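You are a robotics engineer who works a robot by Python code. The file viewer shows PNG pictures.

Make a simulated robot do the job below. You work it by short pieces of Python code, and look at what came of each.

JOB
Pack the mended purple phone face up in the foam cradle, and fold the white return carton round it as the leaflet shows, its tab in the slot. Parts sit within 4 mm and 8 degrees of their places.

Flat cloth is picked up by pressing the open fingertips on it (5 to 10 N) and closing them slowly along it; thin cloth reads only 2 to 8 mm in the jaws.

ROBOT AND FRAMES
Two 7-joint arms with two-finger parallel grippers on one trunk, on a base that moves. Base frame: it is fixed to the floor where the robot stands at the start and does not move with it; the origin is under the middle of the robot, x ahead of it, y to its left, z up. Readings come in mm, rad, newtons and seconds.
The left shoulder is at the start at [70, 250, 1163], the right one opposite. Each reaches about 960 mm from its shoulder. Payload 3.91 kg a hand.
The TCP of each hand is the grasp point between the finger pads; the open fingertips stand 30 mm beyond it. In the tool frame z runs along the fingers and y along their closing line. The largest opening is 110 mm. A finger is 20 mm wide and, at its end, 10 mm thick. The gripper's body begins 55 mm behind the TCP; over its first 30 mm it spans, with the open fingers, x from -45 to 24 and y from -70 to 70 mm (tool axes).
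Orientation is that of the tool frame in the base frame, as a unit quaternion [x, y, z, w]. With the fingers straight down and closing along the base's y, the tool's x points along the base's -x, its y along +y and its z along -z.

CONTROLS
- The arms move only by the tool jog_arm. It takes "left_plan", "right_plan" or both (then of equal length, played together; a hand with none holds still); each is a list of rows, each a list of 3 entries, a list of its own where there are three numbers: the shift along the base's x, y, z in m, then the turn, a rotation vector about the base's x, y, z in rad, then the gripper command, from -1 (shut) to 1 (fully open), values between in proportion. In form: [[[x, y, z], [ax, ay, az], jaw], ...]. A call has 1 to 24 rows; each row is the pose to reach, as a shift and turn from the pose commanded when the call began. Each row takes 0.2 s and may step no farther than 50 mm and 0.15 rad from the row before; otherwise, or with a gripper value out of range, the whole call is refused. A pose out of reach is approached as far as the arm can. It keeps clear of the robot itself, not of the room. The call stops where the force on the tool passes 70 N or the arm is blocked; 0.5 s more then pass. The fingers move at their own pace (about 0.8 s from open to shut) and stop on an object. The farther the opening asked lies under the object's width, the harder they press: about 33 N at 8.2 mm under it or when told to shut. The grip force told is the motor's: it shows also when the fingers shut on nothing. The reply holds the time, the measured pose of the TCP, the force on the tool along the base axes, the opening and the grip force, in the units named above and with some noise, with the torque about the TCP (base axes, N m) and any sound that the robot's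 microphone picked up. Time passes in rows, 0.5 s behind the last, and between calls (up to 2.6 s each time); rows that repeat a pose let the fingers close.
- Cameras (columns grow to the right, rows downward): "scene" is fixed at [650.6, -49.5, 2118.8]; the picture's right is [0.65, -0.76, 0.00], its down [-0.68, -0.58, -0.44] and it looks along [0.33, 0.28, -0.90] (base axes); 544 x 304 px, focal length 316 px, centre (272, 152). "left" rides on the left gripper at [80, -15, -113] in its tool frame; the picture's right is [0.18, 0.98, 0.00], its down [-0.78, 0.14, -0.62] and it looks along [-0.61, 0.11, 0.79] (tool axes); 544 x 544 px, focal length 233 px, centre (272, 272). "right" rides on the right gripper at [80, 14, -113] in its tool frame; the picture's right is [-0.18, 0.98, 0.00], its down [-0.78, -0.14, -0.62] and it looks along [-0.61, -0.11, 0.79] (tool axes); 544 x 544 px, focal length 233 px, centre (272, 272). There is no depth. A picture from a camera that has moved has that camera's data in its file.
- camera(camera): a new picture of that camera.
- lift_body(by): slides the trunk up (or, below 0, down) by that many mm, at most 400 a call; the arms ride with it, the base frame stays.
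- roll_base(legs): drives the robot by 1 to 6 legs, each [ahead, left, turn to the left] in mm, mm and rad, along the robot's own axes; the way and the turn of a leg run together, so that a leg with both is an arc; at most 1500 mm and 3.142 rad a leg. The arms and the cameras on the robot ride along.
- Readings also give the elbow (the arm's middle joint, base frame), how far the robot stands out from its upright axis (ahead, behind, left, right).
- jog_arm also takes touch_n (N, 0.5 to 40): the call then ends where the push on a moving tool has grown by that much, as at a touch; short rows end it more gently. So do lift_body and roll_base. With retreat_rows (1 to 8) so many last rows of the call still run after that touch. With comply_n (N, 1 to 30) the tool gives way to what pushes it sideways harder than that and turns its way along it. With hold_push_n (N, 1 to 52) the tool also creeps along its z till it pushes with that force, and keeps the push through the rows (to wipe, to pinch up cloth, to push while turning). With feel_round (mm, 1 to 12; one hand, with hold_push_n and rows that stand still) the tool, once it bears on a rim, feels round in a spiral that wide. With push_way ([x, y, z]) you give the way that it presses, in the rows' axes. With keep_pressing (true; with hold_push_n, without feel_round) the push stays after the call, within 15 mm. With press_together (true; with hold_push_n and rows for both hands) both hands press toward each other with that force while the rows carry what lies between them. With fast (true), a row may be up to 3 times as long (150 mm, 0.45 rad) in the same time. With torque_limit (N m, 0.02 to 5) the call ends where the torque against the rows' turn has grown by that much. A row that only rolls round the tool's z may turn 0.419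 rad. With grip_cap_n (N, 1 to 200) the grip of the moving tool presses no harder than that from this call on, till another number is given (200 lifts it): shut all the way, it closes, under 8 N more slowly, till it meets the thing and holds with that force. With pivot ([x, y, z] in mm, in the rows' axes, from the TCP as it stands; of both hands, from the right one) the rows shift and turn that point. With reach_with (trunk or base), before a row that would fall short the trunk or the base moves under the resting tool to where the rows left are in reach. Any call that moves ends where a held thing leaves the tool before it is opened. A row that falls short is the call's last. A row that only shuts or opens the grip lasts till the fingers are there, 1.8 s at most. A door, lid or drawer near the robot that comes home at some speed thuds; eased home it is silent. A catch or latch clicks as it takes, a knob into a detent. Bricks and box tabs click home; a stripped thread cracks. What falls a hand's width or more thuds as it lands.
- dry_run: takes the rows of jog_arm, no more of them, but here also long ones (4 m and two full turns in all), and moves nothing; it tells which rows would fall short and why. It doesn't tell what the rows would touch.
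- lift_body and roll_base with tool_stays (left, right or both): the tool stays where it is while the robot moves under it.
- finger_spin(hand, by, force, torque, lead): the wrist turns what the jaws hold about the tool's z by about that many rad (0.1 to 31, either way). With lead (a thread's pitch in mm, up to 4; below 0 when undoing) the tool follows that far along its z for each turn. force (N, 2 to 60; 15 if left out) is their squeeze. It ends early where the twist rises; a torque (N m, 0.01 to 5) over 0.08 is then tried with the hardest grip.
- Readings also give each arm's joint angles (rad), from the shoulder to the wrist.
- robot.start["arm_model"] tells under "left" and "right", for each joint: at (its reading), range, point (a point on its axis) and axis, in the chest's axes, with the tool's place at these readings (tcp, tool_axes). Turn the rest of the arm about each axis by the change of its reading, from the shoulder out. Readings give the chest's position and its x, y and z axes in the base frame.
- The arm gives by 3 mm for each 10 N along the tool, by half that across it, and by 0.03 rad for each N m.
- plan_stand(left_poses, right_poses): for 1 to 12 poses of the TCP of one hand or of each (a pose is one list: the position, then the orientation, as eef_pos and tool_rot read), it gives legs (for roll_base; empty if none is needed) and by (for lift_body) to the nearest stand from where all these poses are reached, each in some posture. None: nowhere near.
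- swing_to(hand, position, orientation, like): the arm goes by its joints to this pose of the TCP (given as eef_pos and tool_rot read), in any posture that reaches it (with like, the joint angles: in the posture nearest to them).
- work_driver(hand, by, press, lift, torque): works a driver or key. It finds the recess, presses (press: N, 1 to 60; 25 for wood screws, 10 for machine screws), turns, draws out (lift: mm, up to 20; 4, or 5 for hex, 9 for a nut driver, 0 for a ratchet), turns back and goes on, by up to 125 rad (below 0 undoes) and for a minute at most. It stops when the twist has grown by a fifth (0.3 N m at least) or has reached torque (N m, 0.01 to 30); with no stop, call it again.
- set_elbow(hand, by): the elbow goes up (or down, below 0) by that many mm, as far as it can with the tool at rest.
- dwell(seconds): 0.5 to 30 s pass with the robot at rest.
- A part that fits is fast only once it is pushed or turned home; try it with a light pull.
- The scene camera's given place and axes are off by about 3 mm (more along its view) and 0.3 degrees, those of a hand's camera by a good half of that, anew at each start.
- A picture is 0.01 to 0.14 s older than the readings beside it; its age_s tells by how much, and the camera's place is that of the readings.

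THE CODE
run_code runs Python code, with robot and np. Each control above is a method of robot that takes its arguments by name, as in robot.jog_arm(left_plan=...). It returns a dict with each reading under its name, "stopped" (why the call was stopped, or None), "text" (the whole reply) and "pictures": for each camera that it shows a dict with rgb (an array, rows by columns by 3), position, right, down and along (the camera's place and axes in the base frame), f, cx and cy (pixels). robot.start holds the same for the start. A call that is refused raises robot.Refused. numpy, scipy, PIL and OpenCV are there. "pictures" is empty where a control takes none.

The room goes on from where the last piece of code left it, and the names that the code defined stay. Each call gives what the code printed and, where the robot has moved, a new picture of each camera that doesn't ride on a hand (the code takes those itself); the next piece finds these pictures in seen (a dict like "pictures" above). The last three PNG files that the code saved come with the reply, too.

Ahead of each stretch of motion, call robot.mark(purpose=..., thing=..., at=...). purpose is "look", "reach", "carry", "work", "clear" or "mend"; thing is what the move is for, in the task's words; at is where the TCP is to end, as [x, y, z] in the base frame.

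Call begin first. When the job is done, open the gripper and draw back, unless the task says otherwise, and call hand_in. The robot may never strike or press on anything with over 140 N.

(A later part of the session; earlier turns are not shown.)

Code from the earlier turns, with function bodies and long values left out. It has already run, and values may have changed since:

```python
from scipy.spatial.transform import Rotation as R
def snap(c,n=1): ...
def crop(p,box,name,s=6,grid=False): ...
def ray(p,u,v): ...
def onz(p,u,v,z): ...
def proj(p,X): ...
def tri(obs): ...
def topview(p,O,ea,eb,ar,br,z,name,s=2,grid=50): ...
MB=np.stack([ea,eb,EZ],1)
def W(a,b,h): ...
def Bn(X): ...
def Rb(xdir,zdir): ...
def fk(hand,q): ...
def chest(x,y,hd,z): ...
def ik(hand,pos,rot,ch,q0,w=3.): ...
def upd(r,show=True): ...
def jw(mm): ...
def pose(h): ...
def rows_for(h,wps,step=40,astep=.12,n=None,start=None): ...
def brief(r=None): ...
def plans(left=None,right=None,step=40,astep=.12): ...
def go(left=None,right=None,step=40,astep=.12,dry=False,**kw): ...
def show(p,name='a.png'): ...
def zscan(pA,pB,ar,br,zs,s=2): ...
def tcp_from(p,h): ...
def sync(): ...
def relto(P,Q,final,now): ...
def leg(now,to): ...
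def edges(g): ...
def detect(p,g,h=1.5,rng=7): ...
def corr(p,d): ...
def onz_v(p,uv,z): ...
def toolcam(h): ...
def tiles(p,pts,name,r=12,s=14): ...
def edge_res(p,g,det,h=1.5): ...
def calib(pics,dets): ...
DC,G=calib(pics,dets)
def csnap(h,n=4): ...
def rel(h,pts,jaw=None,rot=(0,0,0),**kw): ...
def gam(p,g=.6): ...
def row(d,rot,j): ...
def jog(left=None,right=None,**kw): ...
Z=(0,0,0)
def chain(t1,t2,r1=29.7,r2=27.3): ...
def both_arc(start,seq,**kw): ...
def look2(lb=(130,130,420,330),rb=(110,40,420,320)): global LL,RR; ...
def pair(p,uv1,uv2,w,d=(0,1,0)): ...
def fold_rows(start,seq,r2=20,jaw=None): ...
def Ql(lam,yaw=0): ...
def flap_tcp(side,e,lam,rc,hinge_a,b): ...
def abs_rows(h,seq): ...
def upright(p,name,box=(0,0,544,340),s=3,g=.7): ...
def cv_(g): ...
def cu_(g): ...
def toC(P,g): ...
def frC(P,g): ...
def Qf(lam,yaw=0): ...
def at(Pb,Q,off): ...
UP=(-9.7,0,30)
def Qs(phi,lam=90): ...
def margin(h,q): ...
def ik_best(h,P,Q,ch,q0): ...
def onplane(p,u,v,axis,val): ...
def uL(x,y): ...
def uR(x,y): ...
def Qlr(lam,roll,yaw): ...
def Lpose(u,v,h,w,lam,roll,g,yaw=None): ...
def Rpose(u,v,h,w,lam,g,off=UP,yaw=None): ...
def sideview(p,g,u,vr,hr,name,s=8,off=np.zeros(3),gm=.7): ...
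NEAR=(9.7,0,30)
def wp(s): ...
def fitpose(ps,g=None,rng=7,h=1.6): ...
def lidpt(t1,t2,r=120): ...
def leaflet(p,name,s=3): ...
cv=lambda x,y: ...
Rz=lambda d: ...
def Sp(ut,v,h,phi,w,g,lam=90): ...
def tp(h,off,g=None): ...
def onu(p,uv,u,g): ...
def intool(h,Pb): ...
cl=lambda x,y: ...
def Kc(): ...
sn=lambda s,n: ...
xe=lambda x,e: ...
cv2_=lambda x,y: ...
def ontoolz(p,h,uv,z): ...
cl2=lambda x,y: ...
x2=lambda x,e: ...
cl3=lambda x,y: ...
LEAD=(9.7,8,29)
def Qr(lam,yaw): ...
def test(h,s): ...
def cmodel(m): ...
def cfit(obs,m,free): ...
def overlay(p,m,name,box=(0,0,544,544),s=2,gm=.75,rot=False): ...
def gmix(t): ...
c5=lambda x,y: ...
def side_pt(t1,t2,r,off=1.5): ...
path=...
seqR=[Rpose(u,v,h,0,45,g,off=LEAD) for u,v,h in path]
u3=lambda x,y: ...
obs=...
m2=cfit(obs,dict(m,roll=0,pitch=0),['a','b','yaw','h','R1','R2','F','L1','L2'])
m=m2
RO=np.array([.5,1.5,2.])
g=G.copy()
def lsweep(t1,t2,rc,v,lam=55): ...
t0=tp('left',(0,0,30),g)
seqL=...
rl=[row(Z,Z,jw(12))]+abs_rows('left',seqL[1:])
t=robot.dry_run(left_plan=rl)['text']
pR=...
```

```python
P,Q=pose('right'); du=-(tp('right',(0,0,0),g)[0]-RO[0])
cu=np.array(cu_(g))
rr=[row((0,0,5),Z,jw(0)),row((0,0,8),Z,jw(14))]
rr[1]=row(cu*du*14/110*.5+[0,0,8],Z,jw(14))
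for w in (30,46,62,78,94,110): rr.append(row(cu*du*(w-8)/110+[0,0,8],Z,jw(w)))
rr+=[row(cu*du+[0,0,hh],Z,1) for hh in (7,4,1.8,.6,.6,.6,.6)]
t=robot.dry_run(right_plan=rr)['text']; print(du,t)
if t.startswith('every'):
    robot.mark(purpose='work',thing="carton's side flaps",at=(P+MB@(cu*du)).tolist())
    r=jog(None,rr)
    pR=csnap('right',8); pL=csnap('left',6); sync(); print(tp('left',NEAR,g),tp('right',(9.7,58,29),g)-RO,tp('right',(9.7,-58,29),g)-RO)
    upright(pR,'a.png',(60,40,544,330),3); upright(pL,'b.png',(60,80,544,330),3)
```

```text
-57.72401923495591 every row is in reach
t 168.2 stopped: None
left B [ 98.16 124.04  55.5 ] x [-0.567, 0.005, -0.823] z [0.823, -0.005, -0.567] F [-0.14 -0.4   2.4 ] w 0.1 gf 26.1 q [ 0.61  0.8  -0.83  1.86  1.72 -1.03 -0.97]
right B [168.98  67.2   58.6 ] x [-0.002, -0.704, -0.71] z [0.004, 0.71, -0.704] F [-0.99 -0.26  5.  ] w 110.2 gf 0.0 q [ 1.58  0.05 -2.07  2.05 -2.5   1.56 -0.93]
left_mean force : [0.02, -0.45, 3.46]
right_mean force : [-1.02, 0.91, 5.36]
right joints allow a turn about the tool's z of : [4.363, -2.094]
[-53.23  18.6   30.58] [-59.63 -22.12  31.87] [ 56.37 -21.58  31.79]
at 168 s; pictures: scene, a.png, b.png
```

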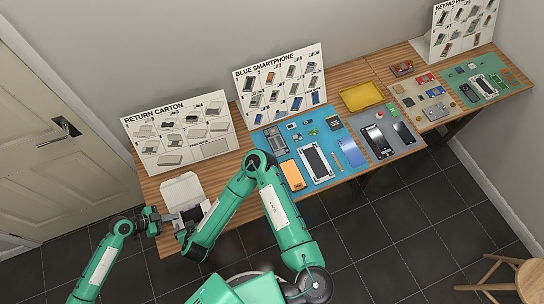

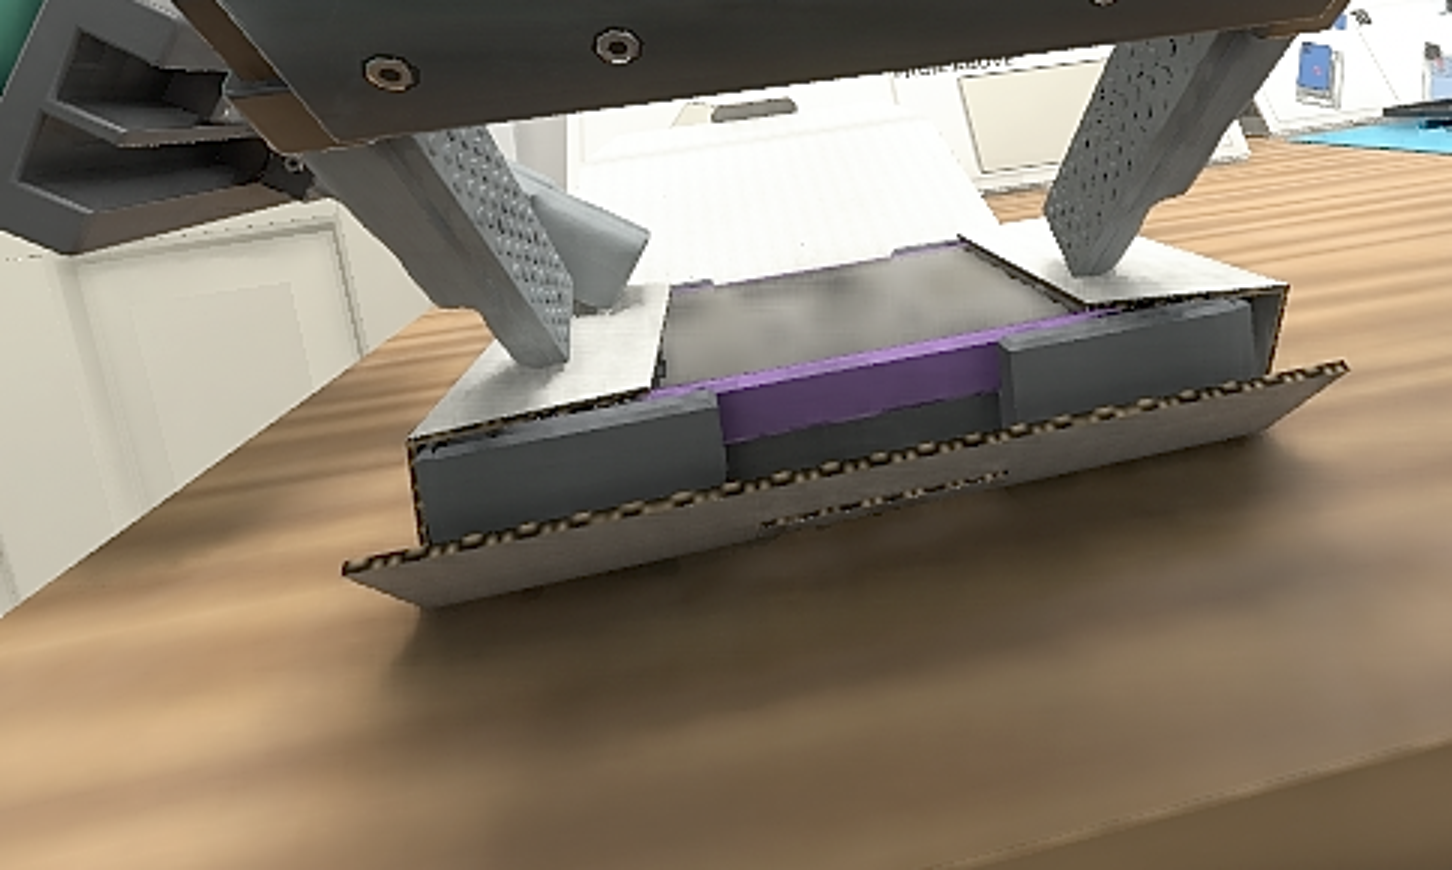

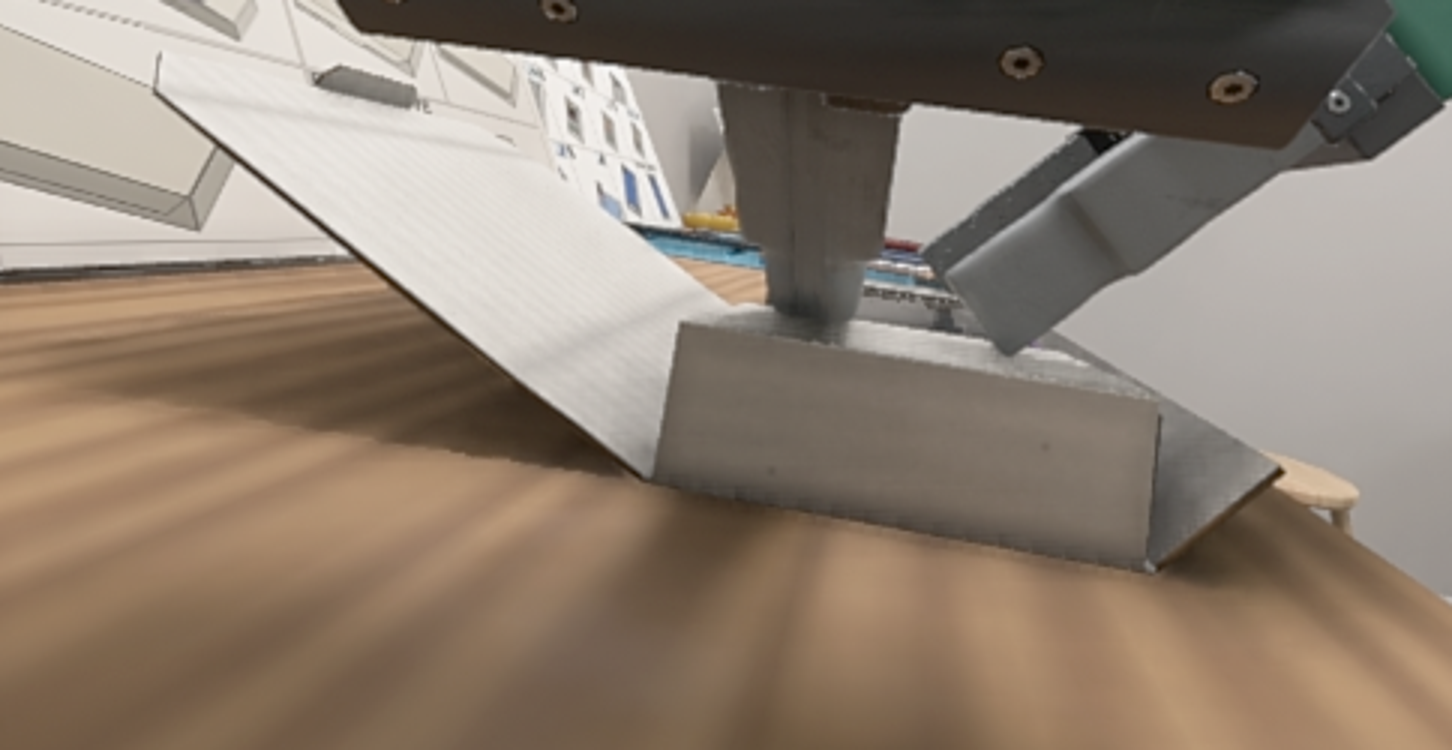

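```python
PL_hold,PR_hold=pL,pR
obsL=[(pL,'Lhb',u3(654,475)),(pL,'Lhf',u3(1145,568)),(pL,'Lcb',u3(681,326)),(pL,'Lcf',u3(1159,405)),(pL,'LFt',u3(1281,469)),(pL,'LFh',u3(1155,569)),(pL,'LBh',u3(646,478)),(pL,'Llid',u3(154,91)),(pL,'Lflap',u3(159,54)),(pL,'LBc',u3(506,372)),(pL,'Ltab',u3(338,66)),(pL,'Rtab',u3(417,86))]
mL=cfit(obsL,m,['a','b','h','yaw','L1','F','B1','B2','B3','B4'])
obsR=[(pR,'Rcf',u3(1285,287)),(pR,'Rtf',u3(1088,306)),(pR,'Rtb',u3(959,237)),(pR,'Lcf',u3(409,441)),(pR,'Ltf',u3(652,390)),(pR,'Ltb',u3(670,285)),(pR,'RFt',u3(1346,364)),(pR,'RFh',u3(1266,428)),(pR,'LFh',u3(426,606)),(pR,'LFt',u3(342,570))]
mR=cfit(obsR,m,['a','b','h','yaw','L1','L2','R1','R2','F'])
overlay(pL,mL,'a.png',(60,80,544,330),3,rot=True)
crop(gam(pL,.7),(390,280,450,320),'b.png',16)
for nm,uv in [('slot L',u3(761,526)),('slot R',u3(1008,473))]:
    o,d=ray(pR,*uv); Pm=cmodel(mR); e1=Pm['RFh']-Pm['LFh']; e1/=np.linalg.norm(e1); e2=Pm['LFt']-Pm['LFh']; e2/=np.linalg.norm(e2)
    print(nm,np.linalg.solve(np.stack([e1,e2,-MB.T@d],1),Bn(o)-(Pm['RFh']+Pm['LFh'])/2))
```

```text
{'a': 171.4, 'b': 103.4, 'h': 0.2, 'yaw': 1.2, 'L1': 89.6, 'F': 46.9, 'B1': 26.7, 'B2': 0.9, 'B3': -1.8, 'B4': 91.4} res [0.5, -1.8, 1.0, -0.6, 1.3, 2.1, -1.3, 2.2, -1.1, 0.9, 1.8, -0.7, 0.1, -0.4, -0.5, -0.3, 0.5, 0.2, -2.4, -1.7, -0.8, 0.3, 0.8, -0.2]
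{'a': 170.0, 'b': 106.5, 'h': 1.8, 'yaw': 1.3, 'L1': 95.2, 'L2': 86.5, 'R1': 76.3, 'R2': 103.3, 'F': 47.7} res [0.4, 0.6, -0.7, -0.5, 0.3, 0.8, -1.2, -0.1, 1.4, -0.5, -0.1, 0.5, -0.7, 0.0, 0.7, -0.3, -0.4, -0.6, 0.3, 0.4]
slot L [-22.25   6.63 139.06]
slot R [ 24.     7.08 145.57]
at 168 s; pictures: a.png, b.png
```

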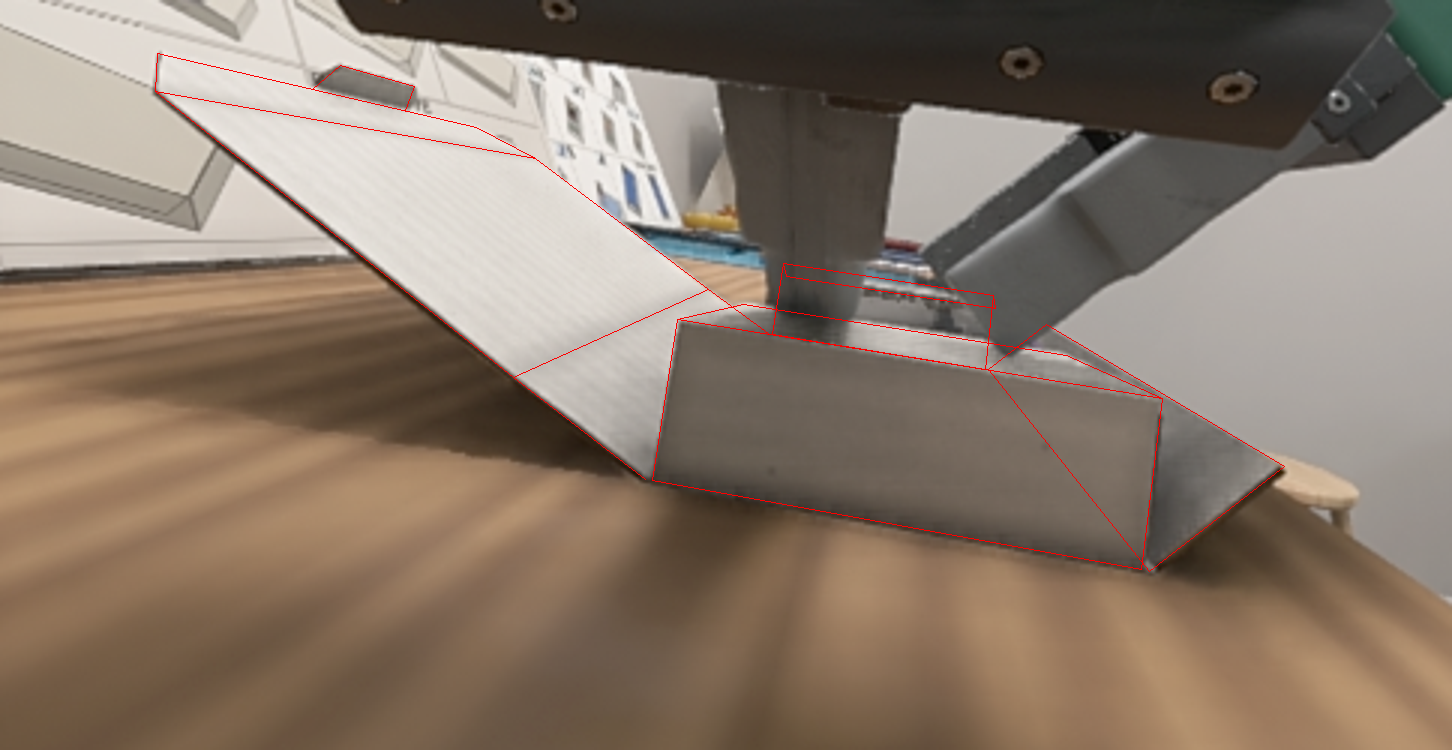

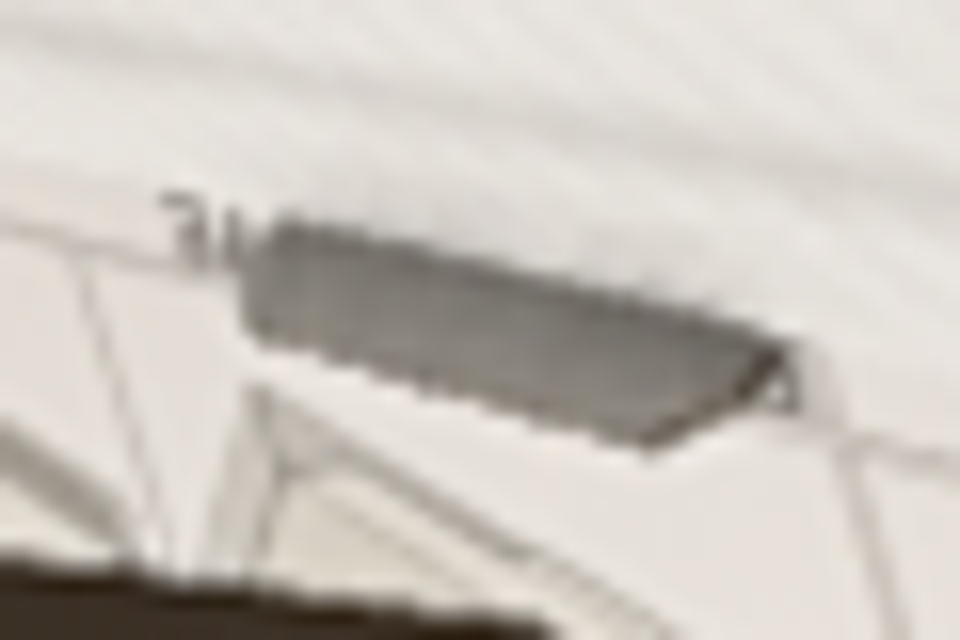

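```python
g=G.copy(); g[:3]=[171,103.6,np.radians(1.2)]; RO=np.array([-.7,2.8,1.8])
def fpts(w):
    pts=[]
    for z in np.arange(30,-56,-2.):
        t=7 if z>29 else 9 if z>27 else 10 if z>2 else 15.4
        for x in (-9.7,9.7): pts+=[(x,-w/2,z),(x,-w/2-t+1.5,z),(x*.8,-w/2-t,z)]
    return np.array(pts)
def lidpush(t1,t2,r,ut,lam,w,roll=0,gap=0):
    Qc=Qlr(lam,roll,0); X=Qc.apply(fpts(w))@MB; T=np.array([ut,0,0])-MB.T@Qc.apply((0,0,30))*[1,0,0]; X=X[X[:,0]+T[0]>-81]
    a=np.radians(t1+t2); e=np.array([0,np.cos(a),np.sin(a)]); n=np.array([0,np.sin(a),-np.cos(a)])
    H=np.array([0,45.3+31.5*np.cos(np.radians(t1)),.75+31.5*np.sin(np.radians(t1))])
    dn=X@n; wt=np.exp(-(dn-dn.min())/1.); re=(X@e)@wt/wt.sum()
    T=T+H+e*(r-re)+n*(.75+gap-dn.min())
    return frC(T,g),Qlr(lam,roll,np.degrees(g[2])),jw(w)
seqL=[Lpose(u,v,h,0,l,0,g) for u,v,h,l in [(-57,18,41,55),(-75,33,54,58),(-94,58,55,63),(-102,89,45,68),(-102,120,32,73),(-97,144,22,75),(-82,149,20,75),(-66,148,21,75)]]
seqL+=[lidpush(*a) for a in [(30,3,78,-58,74,0),(36,7,78,-57,72,0),(42,12,78,-57,69,0),(49,17,78,-57,66,0),(54,25,79,-57,62,12),(58,34,80,-57,58,30),(64,41,81,-56,55,48),(70,48,82,-55,52,66),(75,54,83,-54,50,84),(78,60,84,-53,49,100),(80,63,85,-52,48,108),(81,64,85,-52,48,108)]]
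for s in seqL: print(toC(s[0]+MB.T@s[1].apply((0,-(s[2]+1)*27.5-5,30)),g).round(0),end=' ')
rl=abs_rows('left',seqL); rr=[row(Z,Z,jw(105)),row(Z,Z,jw(100)),row(Z,Z,jw(100)),row((0,0,-.8),Z,jw(100))]; rr+=[row((0,0,-1.6),Z,jw(100))]*(len(rl)-4)
print(len(rl),robot.dry_run(left_plan=rl,right_plan=rr)['text'])
s=seqL[-1]; print([toC(s[0]+MB.T@s[1].apply(o),g).round(0).tolist() for o in [(-45,-70,-55),(24,-70,-55),(-70,0,-60)]],[ (tp('right',o,g)-RO).round(0).tolist() for o in [(-45,70,-55),(-70,0,-60),(-9.7,55,-55),(-9.7,55,30)]])
```

```text
[-51.  17.  49.] [-70.  32.  62.] [-90.  57.  64.] [-98.  88.  54.] [-99. 119.  41.] [-94. 143.  31.] [-79. 148.  29.] [-63. 147.  30.] [-58. 143.  43.] [-57. 137.  54.] [-57. 125.  66.] [-57. 108.  76.] [-57.  90.  82.] [-57.  70.  85.] [-56.  45. 107.] [-55.  23. 107.] [-54.   6. 101.] [-53.  -7.  93.] [-52. -14.  89.] [-52. -16.  87.] 20 every row is in reach
[[-85.0, -27.0, 177.0], [-131.0, -27.0, 126.0], [-72.0, 43.0, 199.0]] [[-72.0, -42.0, 130.0], [-1.0, -29.0, 151.0], [-57.0, -67.0, 105.0], [-56.0, -7.0, 45.0]]
at 168 s; pictures: scene
```

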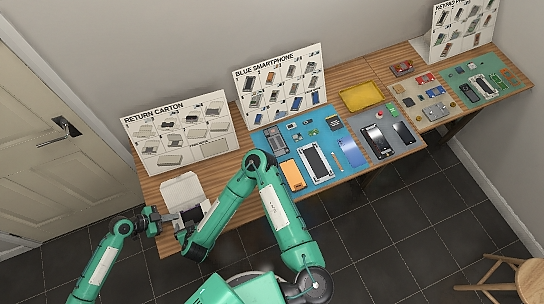

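```python
def lidpush(t1,t2,r,ut,lam,w,roll=0,gap=0):
    Qc=Qlr(lam,roll,0); X=Qc.apply(fpts(w))@MB; T=np.array([ut,0,0])-MB.T@Qc.apply((0,0,30))*[1,0,0]; X=X[X[:,0]+T[0]>-81]
    a=np.radians(t1+t2); e=np.array([0,np.cos(a),np.sin(a)]); n=np.array([0,np.sin(a),-np.cos(a)])
    H=np.array([0,45.3+31.5*np.cos(np.radians(t1)),.75+31.5*np.sin(np.radians(t1))])
    T=T+H+e*(r-(MB.T@Qc.apply((0,-w/2-5,30)))@e)+n*(.75+gap-(X@n).min())
    return frC(T,g),Qlr(lam,roll,np.degrees(g[2])),jw(w)
seqL=seqL[:8]+[lidpush(*a) for a in [(30,3,75,-58,74,0),(36,7,75,-57,72,0),(42,12,75,-57,69,0),(49,17,75,-57,66,0),(54,25,75,-57,62,10),(58,34,76,-57,58,26),(64,41,78,-56,55,42),(70,48,80,-55,52,58),(75,54,82,-54,50,74),(78,59,84,-53,49,90),(80,62,85,-52,48,102),(81,64,86,-52,48,108),(81,64,86,-52,48,108),(81,64,86,-52,48,108)]]
for s in seqL[7:]: print(toC(s[0]+MB.T@s[1].apply((0,-(s[2]+1)*27.5-5,30)),g).round(0),end=' ')
rl=abs_rows('left',seqL); rr=rr[:4]+[rr[4]]*(len(rl)-4)
t=robot.dry_run(left_plan=rl,right_plan=rr)['text']; print(len(rl),t)
if t.startswith('every'):
    robot.mark(purpose='work',thing="carton's lid",at=W(*seqL[-1][0]).tolist())
    r=jog(rl,rr)
    pR=csnap('right',8); pL=csnap('left',6); sync(); print(tp('left',(9.7,-62,29),g),tp('right',(9.7,53,29),g)-RO)
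    upright(pR,'a.png',(60,40,544,330),3); upright(pL,'b.png',(0,0,544,380),3)
```

```text
[-63. 147.  30.] [-58. 144.  44.] [-57. 139.  56.] [-57. 128.  71.] [-57. 113.  86.] [-57.  93.  97.] [-57.  70. 104.] [-56.  45. 106.] [-55.  25. 104.] [-54.   7.  99.] [-53.  -5.  94.] [-52. -12.  90.] [-52. -16.  87.] [-52. -16.  87.] [-52. -16.  87.] 22 every row is in reach
t 172.7 stopped: None
left B [ 97.4 146.5 107.1] x [-0.669, -0.007, -0.743] z [0.743, 0.011, -0.669] F [ 1.11 -0.68  1.3 ] w 107.6 gf 0.0 q [ 0.8   0.81 -0.9   1.88  1.66 -1.12 -0.77]
right B [170.92  68.26  58.1 ] x [-0.004, -0.699, -0.715] z [0.0, 0.715, -0.699] F [-0.41 -0.53 12.  ] w 99.8 gf 0.1 q [ 1.57  0.05 -2.08  2.05 -2.51  1.57 -0.93]
left_mean force : [0.79, -0.37, 1.52]
right_mean force : [0.32, 0.23, 11.24]
left joints allow a turn about the tool's z of : [2.094, -3.84]
right joints allow a turn about the tool's z of : [4.363, -2.094]
[-58.61 -18.27  79.8 ] [-53.16 -23.57  31.62]
at 173 s; pictures: scene, a.png, b.png
```

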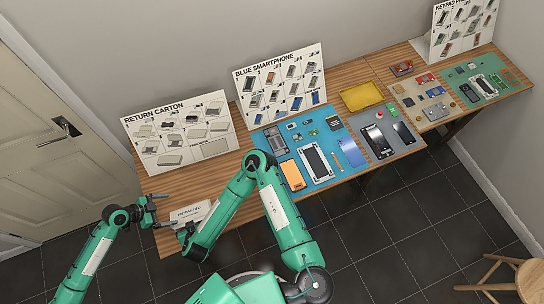

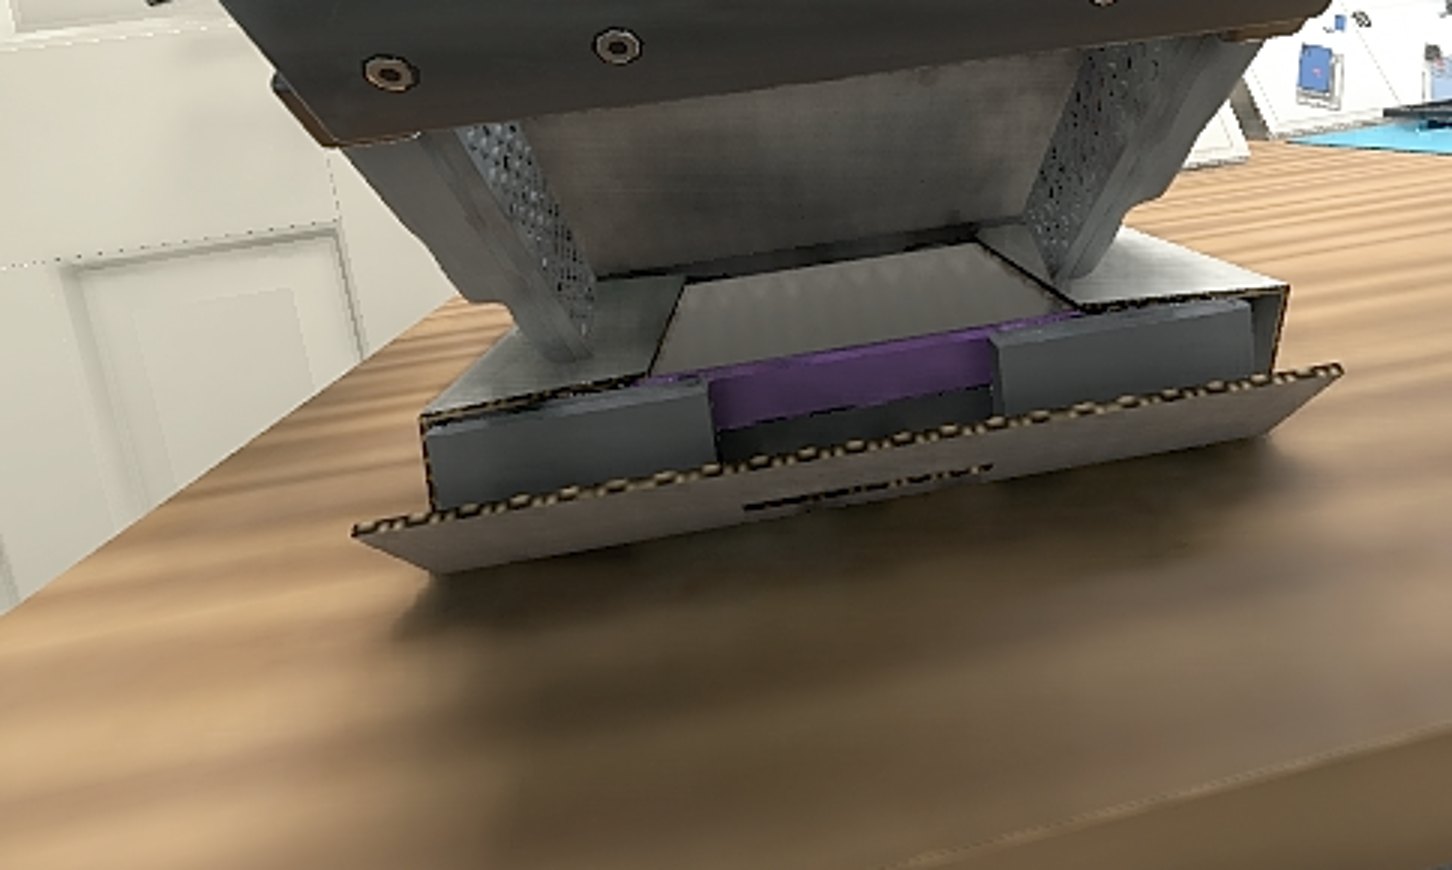

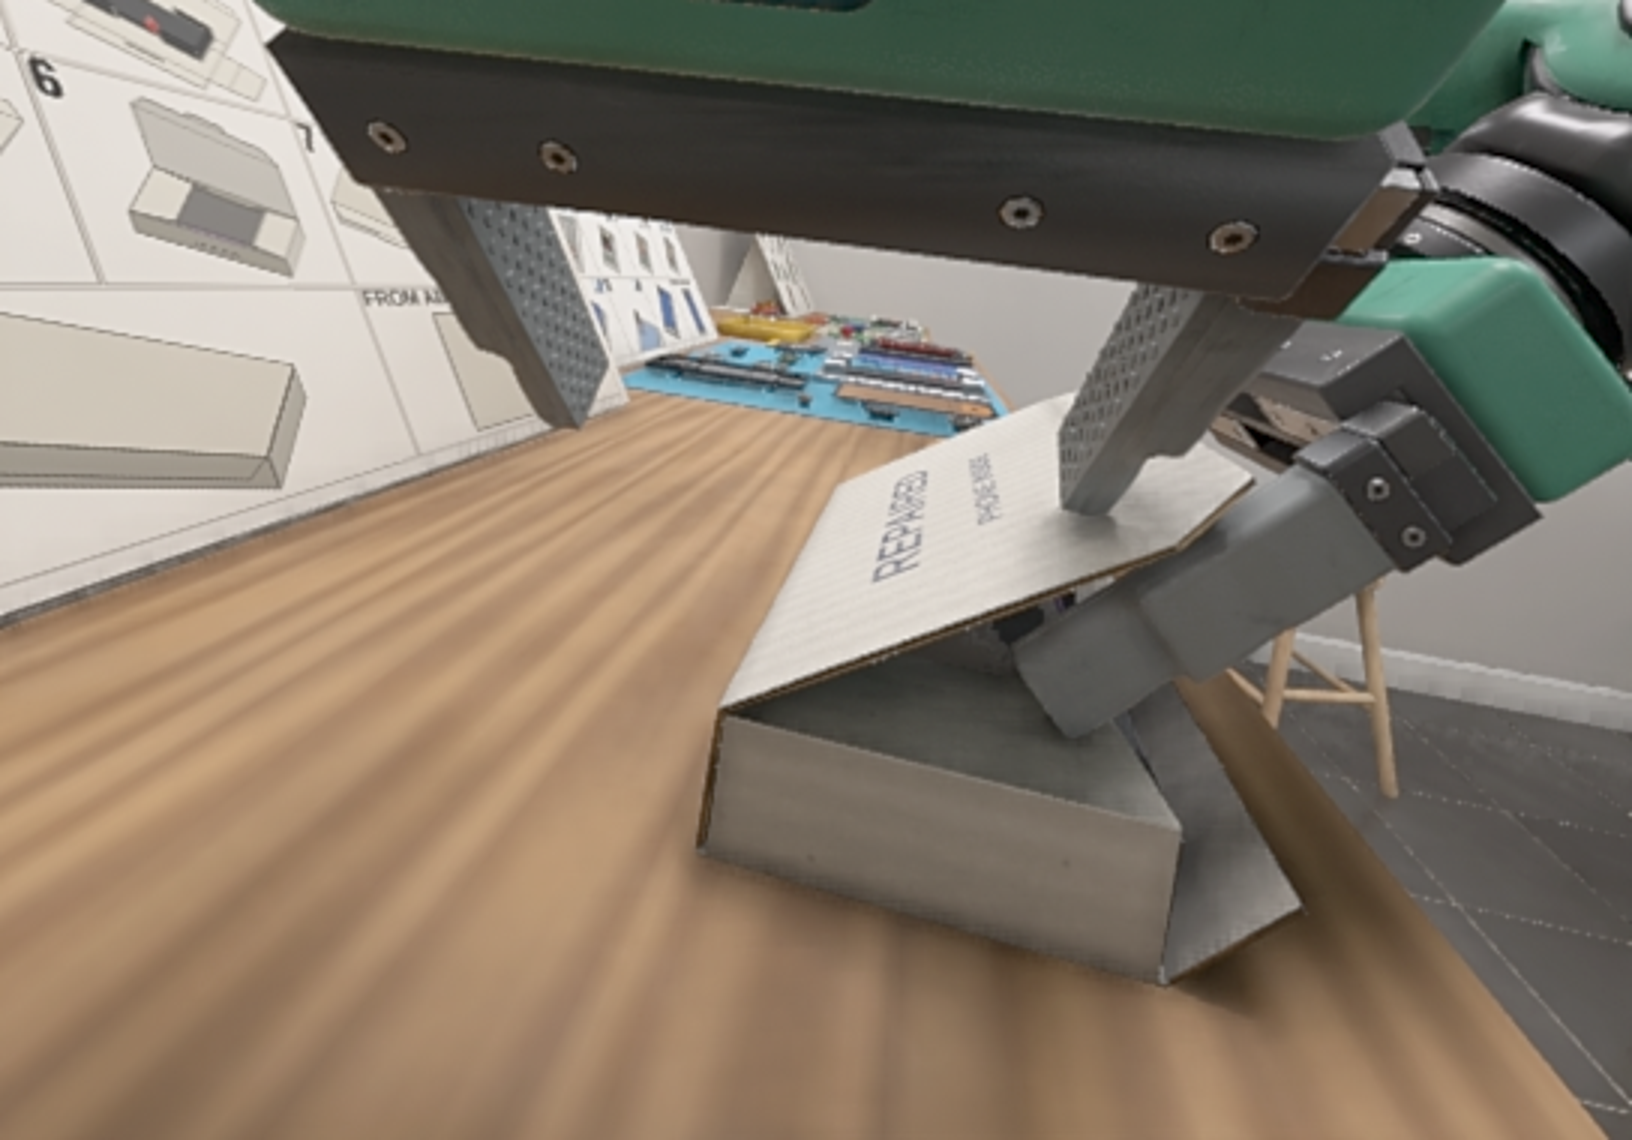

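```python
u3b=lambda x,y:(544-x/3,380-y/3)
obsL=[(pL,'Lhb',u3b(708,851)),(pL,'Lhf',u3b(1160,977)),(pL,'Lcb',u3b(728,719)),(pL,'Lcf',u3b(1179,830)),(pL,'LFt',u3b(1303,909)),(pL,'LFh',u3b(1168,979)),(pL,'LBh',u3b(701,851)),(pL,'Llid',u3b(1179,548)),(pL,'Lflap',u3b(1252,483)),(pL,'LBc',u3b(720,711)),(pL,'RBc',u3b(836,486))]
mL=cfit(obsL,dict(mL,B1=88,B2=57),['a','b','h','yaw','L1','F','B1','B2','B3'])
obsR=[(pR,'Rcf',u3(1286,286)),(pR,'Rtf',u3(1081,307)),(pR,'Rtb',u3(971,233)),(pR,'Lcf',u3(422,415)),(pR,'Ltf',u3(648,374)),(pR,'Ltb',u3(686,278)),(pR,'RFt',u3(1340,366)),(pR,'RFh',u3(1264,431)),(pR,'LFh',u3(438,573)),(pR,'LFt',u3(353,530))]
mR=cfit(obsR,dict(mR,B1=mL['B1'],B2=mL['B2']),['a','b','h','yaw','L1','L2','R1','R2','F'])
overlay(pL,mL,'a.png',(60,30,360,280),5,rot=True)
```

```text
{'a': 173.9, 'b': 107.5, 'h': -0.6, 'yaw': -2.2, 'L1': 90.7, 'F': 45.2, 'B1': 89.8, 'B2': 58.2, 'B3': -0.4} res [-0.4, -0.9, 1.3, -0.3, 0.4, 0.4, -1.1, 0.4, -0.7, 0.5, 1.5, -0.3, -0.8, -0.4, 1.1, -0.5, -1.1, 0.5, -0.3, 0.6, 0.2, 0.0]
{'a': 172.7, 'b': 107.6, 'h': 1.8, 'yaw': -2.5, 'L1': 95.2, 'L2': 86.3, 'R1': 76.4, 'R2': 103.6, 'F': 47.6} res [0.4, 0.0, -0.7, 0.2, 0.4, -0.2, -1.1, -0.4, 0.9, -0.6, 0.3, 0.7, -0.4, 0.1, 0.2, -0.1, 0.0, 0.2, 0.3, 0.3]
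at 173 s; pictures: a.png
```

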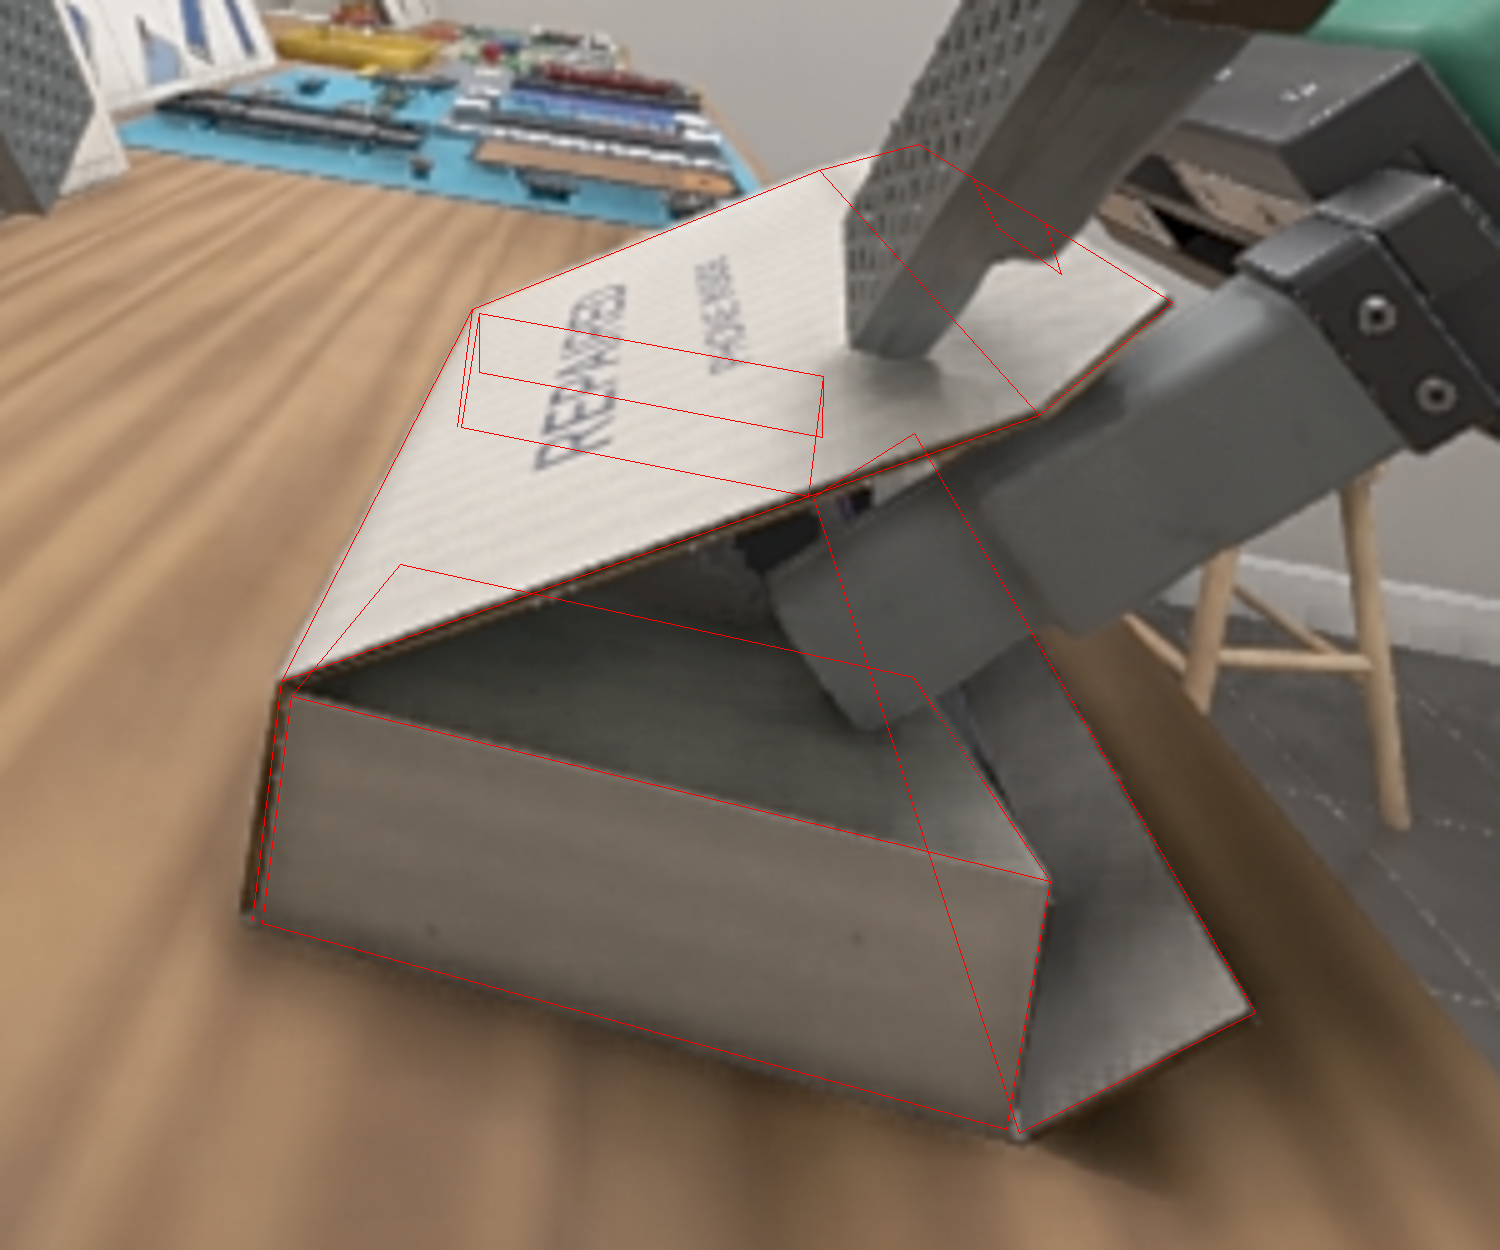

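```python
g=G.copy(); g[:3]=[173.7,107,np.radians(-2.3)]; RO=np.array([-1,.8,2.2])
print(tp('left',(0,-59,30),g),tp('left',(9.7,-62,29),g),tp('right',NEAR,g)-RO)
s=lidpush(89.8,58.2,84,-54,48,108); print(toC(s[0],g),tp('left',(0,0,0),g))
yw=np.degrees(g[2])
Q0=pose('right')[1]; Q1=Qr(45,yw); dv=(Q1*Q0.inv()).as_rotvec(); print(np.linalg.norm(dv))
N0=tp('right',NEAR,g)-RO
def Rp(P,t,w): Q=R.from_rotvec(dv*t)*Q0; return at(frC(P,g)+RO,Q,NEAR),Q,jw(w)
from scipy.interpolate import PchipInterpolator as PC
kn=[0,1,2,3,4,5,8,12,15,18,19]
pts=np.array([N0+[0,0,6],N0+[0,-8,8],N0+[0,-24,9],N0+[1,-45,12],N0+[6,-64,18],[16,-100,57],[68,-100,72],[130,-60,72],[138,-22,60],[120,-8,45],[114,-8,41]])
cur=PC(kn,pts); tt=PC([0,3,4,5,16,17,18,19],[0,0,.03,.085,.915,.97,1,1])
seqR=[Rp(cur(i),float(tt(i)),min(110,100+max(0,i-5)*4)) for i in range(20)]
for s in seqR: print([ (toC(s[0]-RO+MB.T@s[1].apply(o),g)).round(0).tolist() for o in [(9.7,58,30),(-9.7,58,30),(9.7,-58,30),(80,14,-113)]])
bt=PC([0,1,2,4,8,12,14,19],[58.2,58.2,59,63,75,83,84,84]); lm=PC([0,2,14,19],[48,48,20,20])
def lidrow(i):
    l=float(lm(i)); k=(float(bt(i))-58.2)/25.8
    return lidpush(89.8,float(bt(i)),87-1.5*k,-60+9.7*np.cos(np.radians(l)),l,108)
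seqL=[lidrow(i) for i in range(20)]
for s in seqL[::3]: print(toC(s[0]+MB.T@s[1].apply((9.7,-62,29)),g).round(1))
rl,rr=abs_rows('left',seqL),abs_rows('right',seqR)
print(robot.dry_run(left_plan=rl,right_plan=rr)['text'], np.linalg.norm(np.diff([x[1] for x in rr],axis=0),axis=1).max())
```

```text
[-52.88 -21.92  86.33] [-59.94 -25.31  79.8 ] [ -1.11 -25.64  30.45]
[-76.29  36.95 102.88] [-78.45  35.7  106.52]
2.1222630372819227
[[-59.0, -28.0, 37.0], [-60.0, -14.0, 50.0], [57.0, -23.0, 36.0], [-9.0, -178.0, 86.0]]
[[-59.0, -36.0, 39.0], [-60.0, -22.0, 52.0], [57.0, -31.0, 38.0], [-9.0, -186.0, 88.0]]
[[-59.0, -52.0, 40.0], [-60.0, -38.0, 53.0], [57.0, -47.0, 39.0], [-9.0, -202.0, 89.0]]
[[-58.0, -73.0, 43.0], [-59.0, -59.0, 56.0], [58.0, -68.0, 42.0], [-8.0, -223.0, 92.0]]
[[-53.0, -90.0, 51.0], [-53.0, -76.0, 64.0], [63.0, -90.0, 46.0], [-7.0, -239.0, 104.0]]
[[-42.0, -96.0, 63.0], [-39.0, -81.0, 75.0], [74.0, -104.0, 51.0], [-2.0, -244.0, 124.0]]
[[-25.0, -91.0, 74.0], [-20.0, -75.0, 84.0], [88.0, -109.0, 54.0], [8.0, -237.0, 143.0]]
[[-4.0, -85.0, 83.0], [2.0, -69.0, 92.0], [104.0, -115.0, 56.0], [23.0, -227.0, 163.0]]
[[17.0, -78.0, 88.0], [26.0, -62.0, 95.0], [119.0, -122.0, 56.0], [38.0, -215.0, 180.0]]
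[[39.0, -68.0, 91.0], [50.0, -52.0, 95.0], [133.0, -124.0, 53.0], [57.0, -196.0, 193.0]]
[[63.0, -51.0, 92.0], [76.0, -36.0, 93.0], [147.0, -120.0, 52.0], [79.0, -170.0, 205.0]]
[[85.0, -32.0, 92.0], [99.0, -19.0, 91.0], [157.0, -113.0, 52.0], [101.0, -140.0, 215.0]]
[[100.0, -14.0, 91.0], [115.0, -3.0, 87.0], [160.0, -106.0, 53.0], [118.0, -111.0, 223.0]]
[[111.0, 4.0, 86.0], [126.0, 13.0, 80.0], [158.0, -97.0, 53.0], [133.0, -82.0, 226.0]]
[[120.0, 21.0, 78.0], [135.0, 29.0, 70.0], [154.0, -86.0, 52.0], [148.0, -53.0, 223.0]]
[[127.0, 34.0, 70.0], [142.0, 39.0, 59.0], [149.0, -78.0, 50.0], [161.0, -30.0, 218.0]]
[[128.0, 42.0, 61.0], [143.0, 45.0, 49.0], [141.0, -73.0, 49.0], [170.0, -13.0, 211.0]]
[[125.0, 48.0, 52.0], [139.0, 49.0, 39.0], [130.0, -68.0, 48.0], [173.0, -0.0, 203.0]]
[[120.0, 50.0, 45.0], [134.0, 50.0, 31.0], [120.0, -66.0, 45.0], [171.0, 6.0, 196.0]]
[[114.0, 50.0, 41.0], [128.0, 50.0, 27.0], [114.0, -66.0, 41.0], [165.0, 6.0, 192.0]]
[-60.7 -27.6  77.9]
[-60.7 -29.6  74.8]
[-60.7 -35.6  64.3]
[-60.5 -40.1  52.7]
[-60.4 -41.9  44.6]
[-60.3 -42.1  43.2]
[-60.3 -42.1  43.2]
every row is in reach 0.1753791852413846
at 173 s; pictures: scene
```

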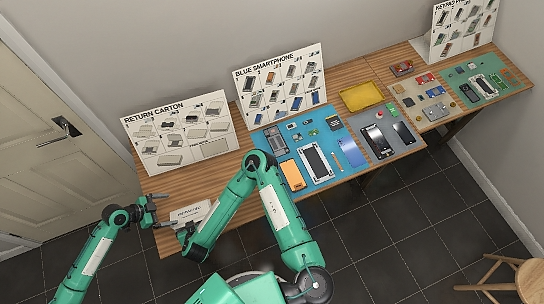

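```python
def Rp(P,t,w): Q=Ql(45-90*t,(0 if t==0 else yw*t)+90*(1-t)); return at(frC(P,g)+RO,Q,NEAR),Q,jw(w)
kn=[0,1,2,3,4,5,9,14,18,21,22]
pts=np.array([N0+[0,0,6],N0+[0,-8,8],N0+[0,-24,9],N0+[1,-45,12],N0+[6,-62,17],[16,-97,53],[75,-100,62],[134,-60,60],[134,-20,52],[119,-9,45],[114,-8,43]])
cur=PC(kn,pts); tv=np.r_[0,0,0,0,np.cumsum([.4,.8]+[1]*14+[.6,.3])]; tv=np.r_[tv/tv[-1],1]
seqR=[Rp(cur(i),float(tv[i]),min(110,100+max(0,i-5)*4)) for i in range(23)]
bt=PC([0,1,2,4,8,12,14,22],[34,34,33.3,29.5,18,9,7.3,7.3]); lm=PC([0,2,14,22],[48,48,20,20]); yl=PC([0,2,14,22],[.9,.9,yw,yw])
CO=(9.7,-62,29)
def lidrow(i):
    b=np.radians(float(bt(i))); Q=Ql(float(lm(i)),float(yl(i)))
    return at(frC((-60,45.4-85.2*np.cos(b),32.2+85.2*np.sin(b)),g),Q,CO),Q,jw(108)
seqL=[lidrow(i) for i in range(23)]
rl,rr=abs_rows('left',seqL),abs_rows('right',seqR); rl[0]=rl[1]=row(Z,Z,jw(108))
for s in seqR[3::2]: print([ (toC(s[0]-RO+MB.T@s[1].apply(o),g)).round(0).tolist() for o in [(9.7,58,30),(-9.7,58,30),(9.7,-58,30),(80,14,-113)]])
t=robot.dry_run(left_plan=rl,right_plan=rr)['text']; mx=np.linalg.norm(np.diff([x[1] for x in rr],axis=0),axis=1).max(); print(t,mx)
if t.startswith('every') and mx<.15:
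    robot.mark(purpose='work',thing="carton's lid",at=W(*seqL[-1][0]).tolist())
    r=jog(rl,rr)
    pR=csnap('right',8); pL=csnap('left',6); sync(); print(tp('left',CO,g),tp('right',NEAR,g)-RO)
    upright(pR,'a.png',(30,0,544,330),3); upright(pL,'b.png',(0,30,514,360),3)
```

```text
[[-58.0, -73.0, 42.0], [-59.0, -59.0, 56.0], [58.0, -68.0, 42.0], [-8.0, -222.0, 94.0]]
[[-42.0, -92.0, 53.0], [-41.0, -77.0, 65.0], [74.0, -102.0, 53.0], [-9.0, -239.0, 122.0]]
[[-11.0, -83.0, 59.0], [-6.0, -67.0, 68.0], [101.0, -115.0, 59.0], [-4.0, -218.0, 154.0]]
[[24.0, -73.0, 62.0], [32.0, -57.0, 67.0], [126.0, -127.0, 62.0], [13.0, -188.0, 180.0]]
[[60.0, -54.0, 62.0], [72.0, -39.0, 63.0], [150.0, -127.0, 62.0], [43.0, -145.0, 198.0]]
[[93.0, -25.0, 61.0], [108.0, -13.0, 58.0], [167.0, -115.0, 61.0], [80.0, -93.0, 211.0]]
[[107.0, 1.0, 59.0], [123.0, 10.0, 53.0], [161.0, -101.0, 59.0], [106.0, -49.0, 216.0]]
[[117.0, 28.0, 54.0], [134.0, 33.0, 45.0], [151.0, -83.0, 54.0], [137.0, -12.0, 214.0]]
[[126.0, 43.0, 50.0], [141.0, 44.0, 37.0], [136.0, -73.0, 50.0], [168.0, 2.0, 204.0]]
[[119.0, 49.0, 45.0], [133.0, 49.0, 31.0], [119.0, -67.0, 45.0], [170.0, 5.0, 196.0]]
every row is in reach 0.14732579123295117
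t 177.6 stopped: None
left B [114.6  133.43  74.4 ] x [-0.94, 0.04, -0.338] z [0.338, -0.018, -0.941] F [-0.2  -2.55  3.3 ] w 108.0 gf 0.9 q [ 1.    0.68 -1.13  1.9   1.34 -1.45 -0.51]
right B [314.74  94.72  53.3 ] x [-0.702, 0.023, 0.712] z [-0.712, 0.029, -0.702] F [ 0.94  0.57 -0.3 ] w 108.1 gf 0.1 q [ 1.03  0.88 -1.39  1.98 -1.52  0.8  -0.67]
left joints allow a turn about the tool's z of : [2.443, -3.665]
right joints allow a turn about the tool's z of : [3.665, -2.269]
[-58.32 -38.35  45.85] [115.08  -6.63  37.91]
at 178 s; pictures: scene, a.png, b.png
```

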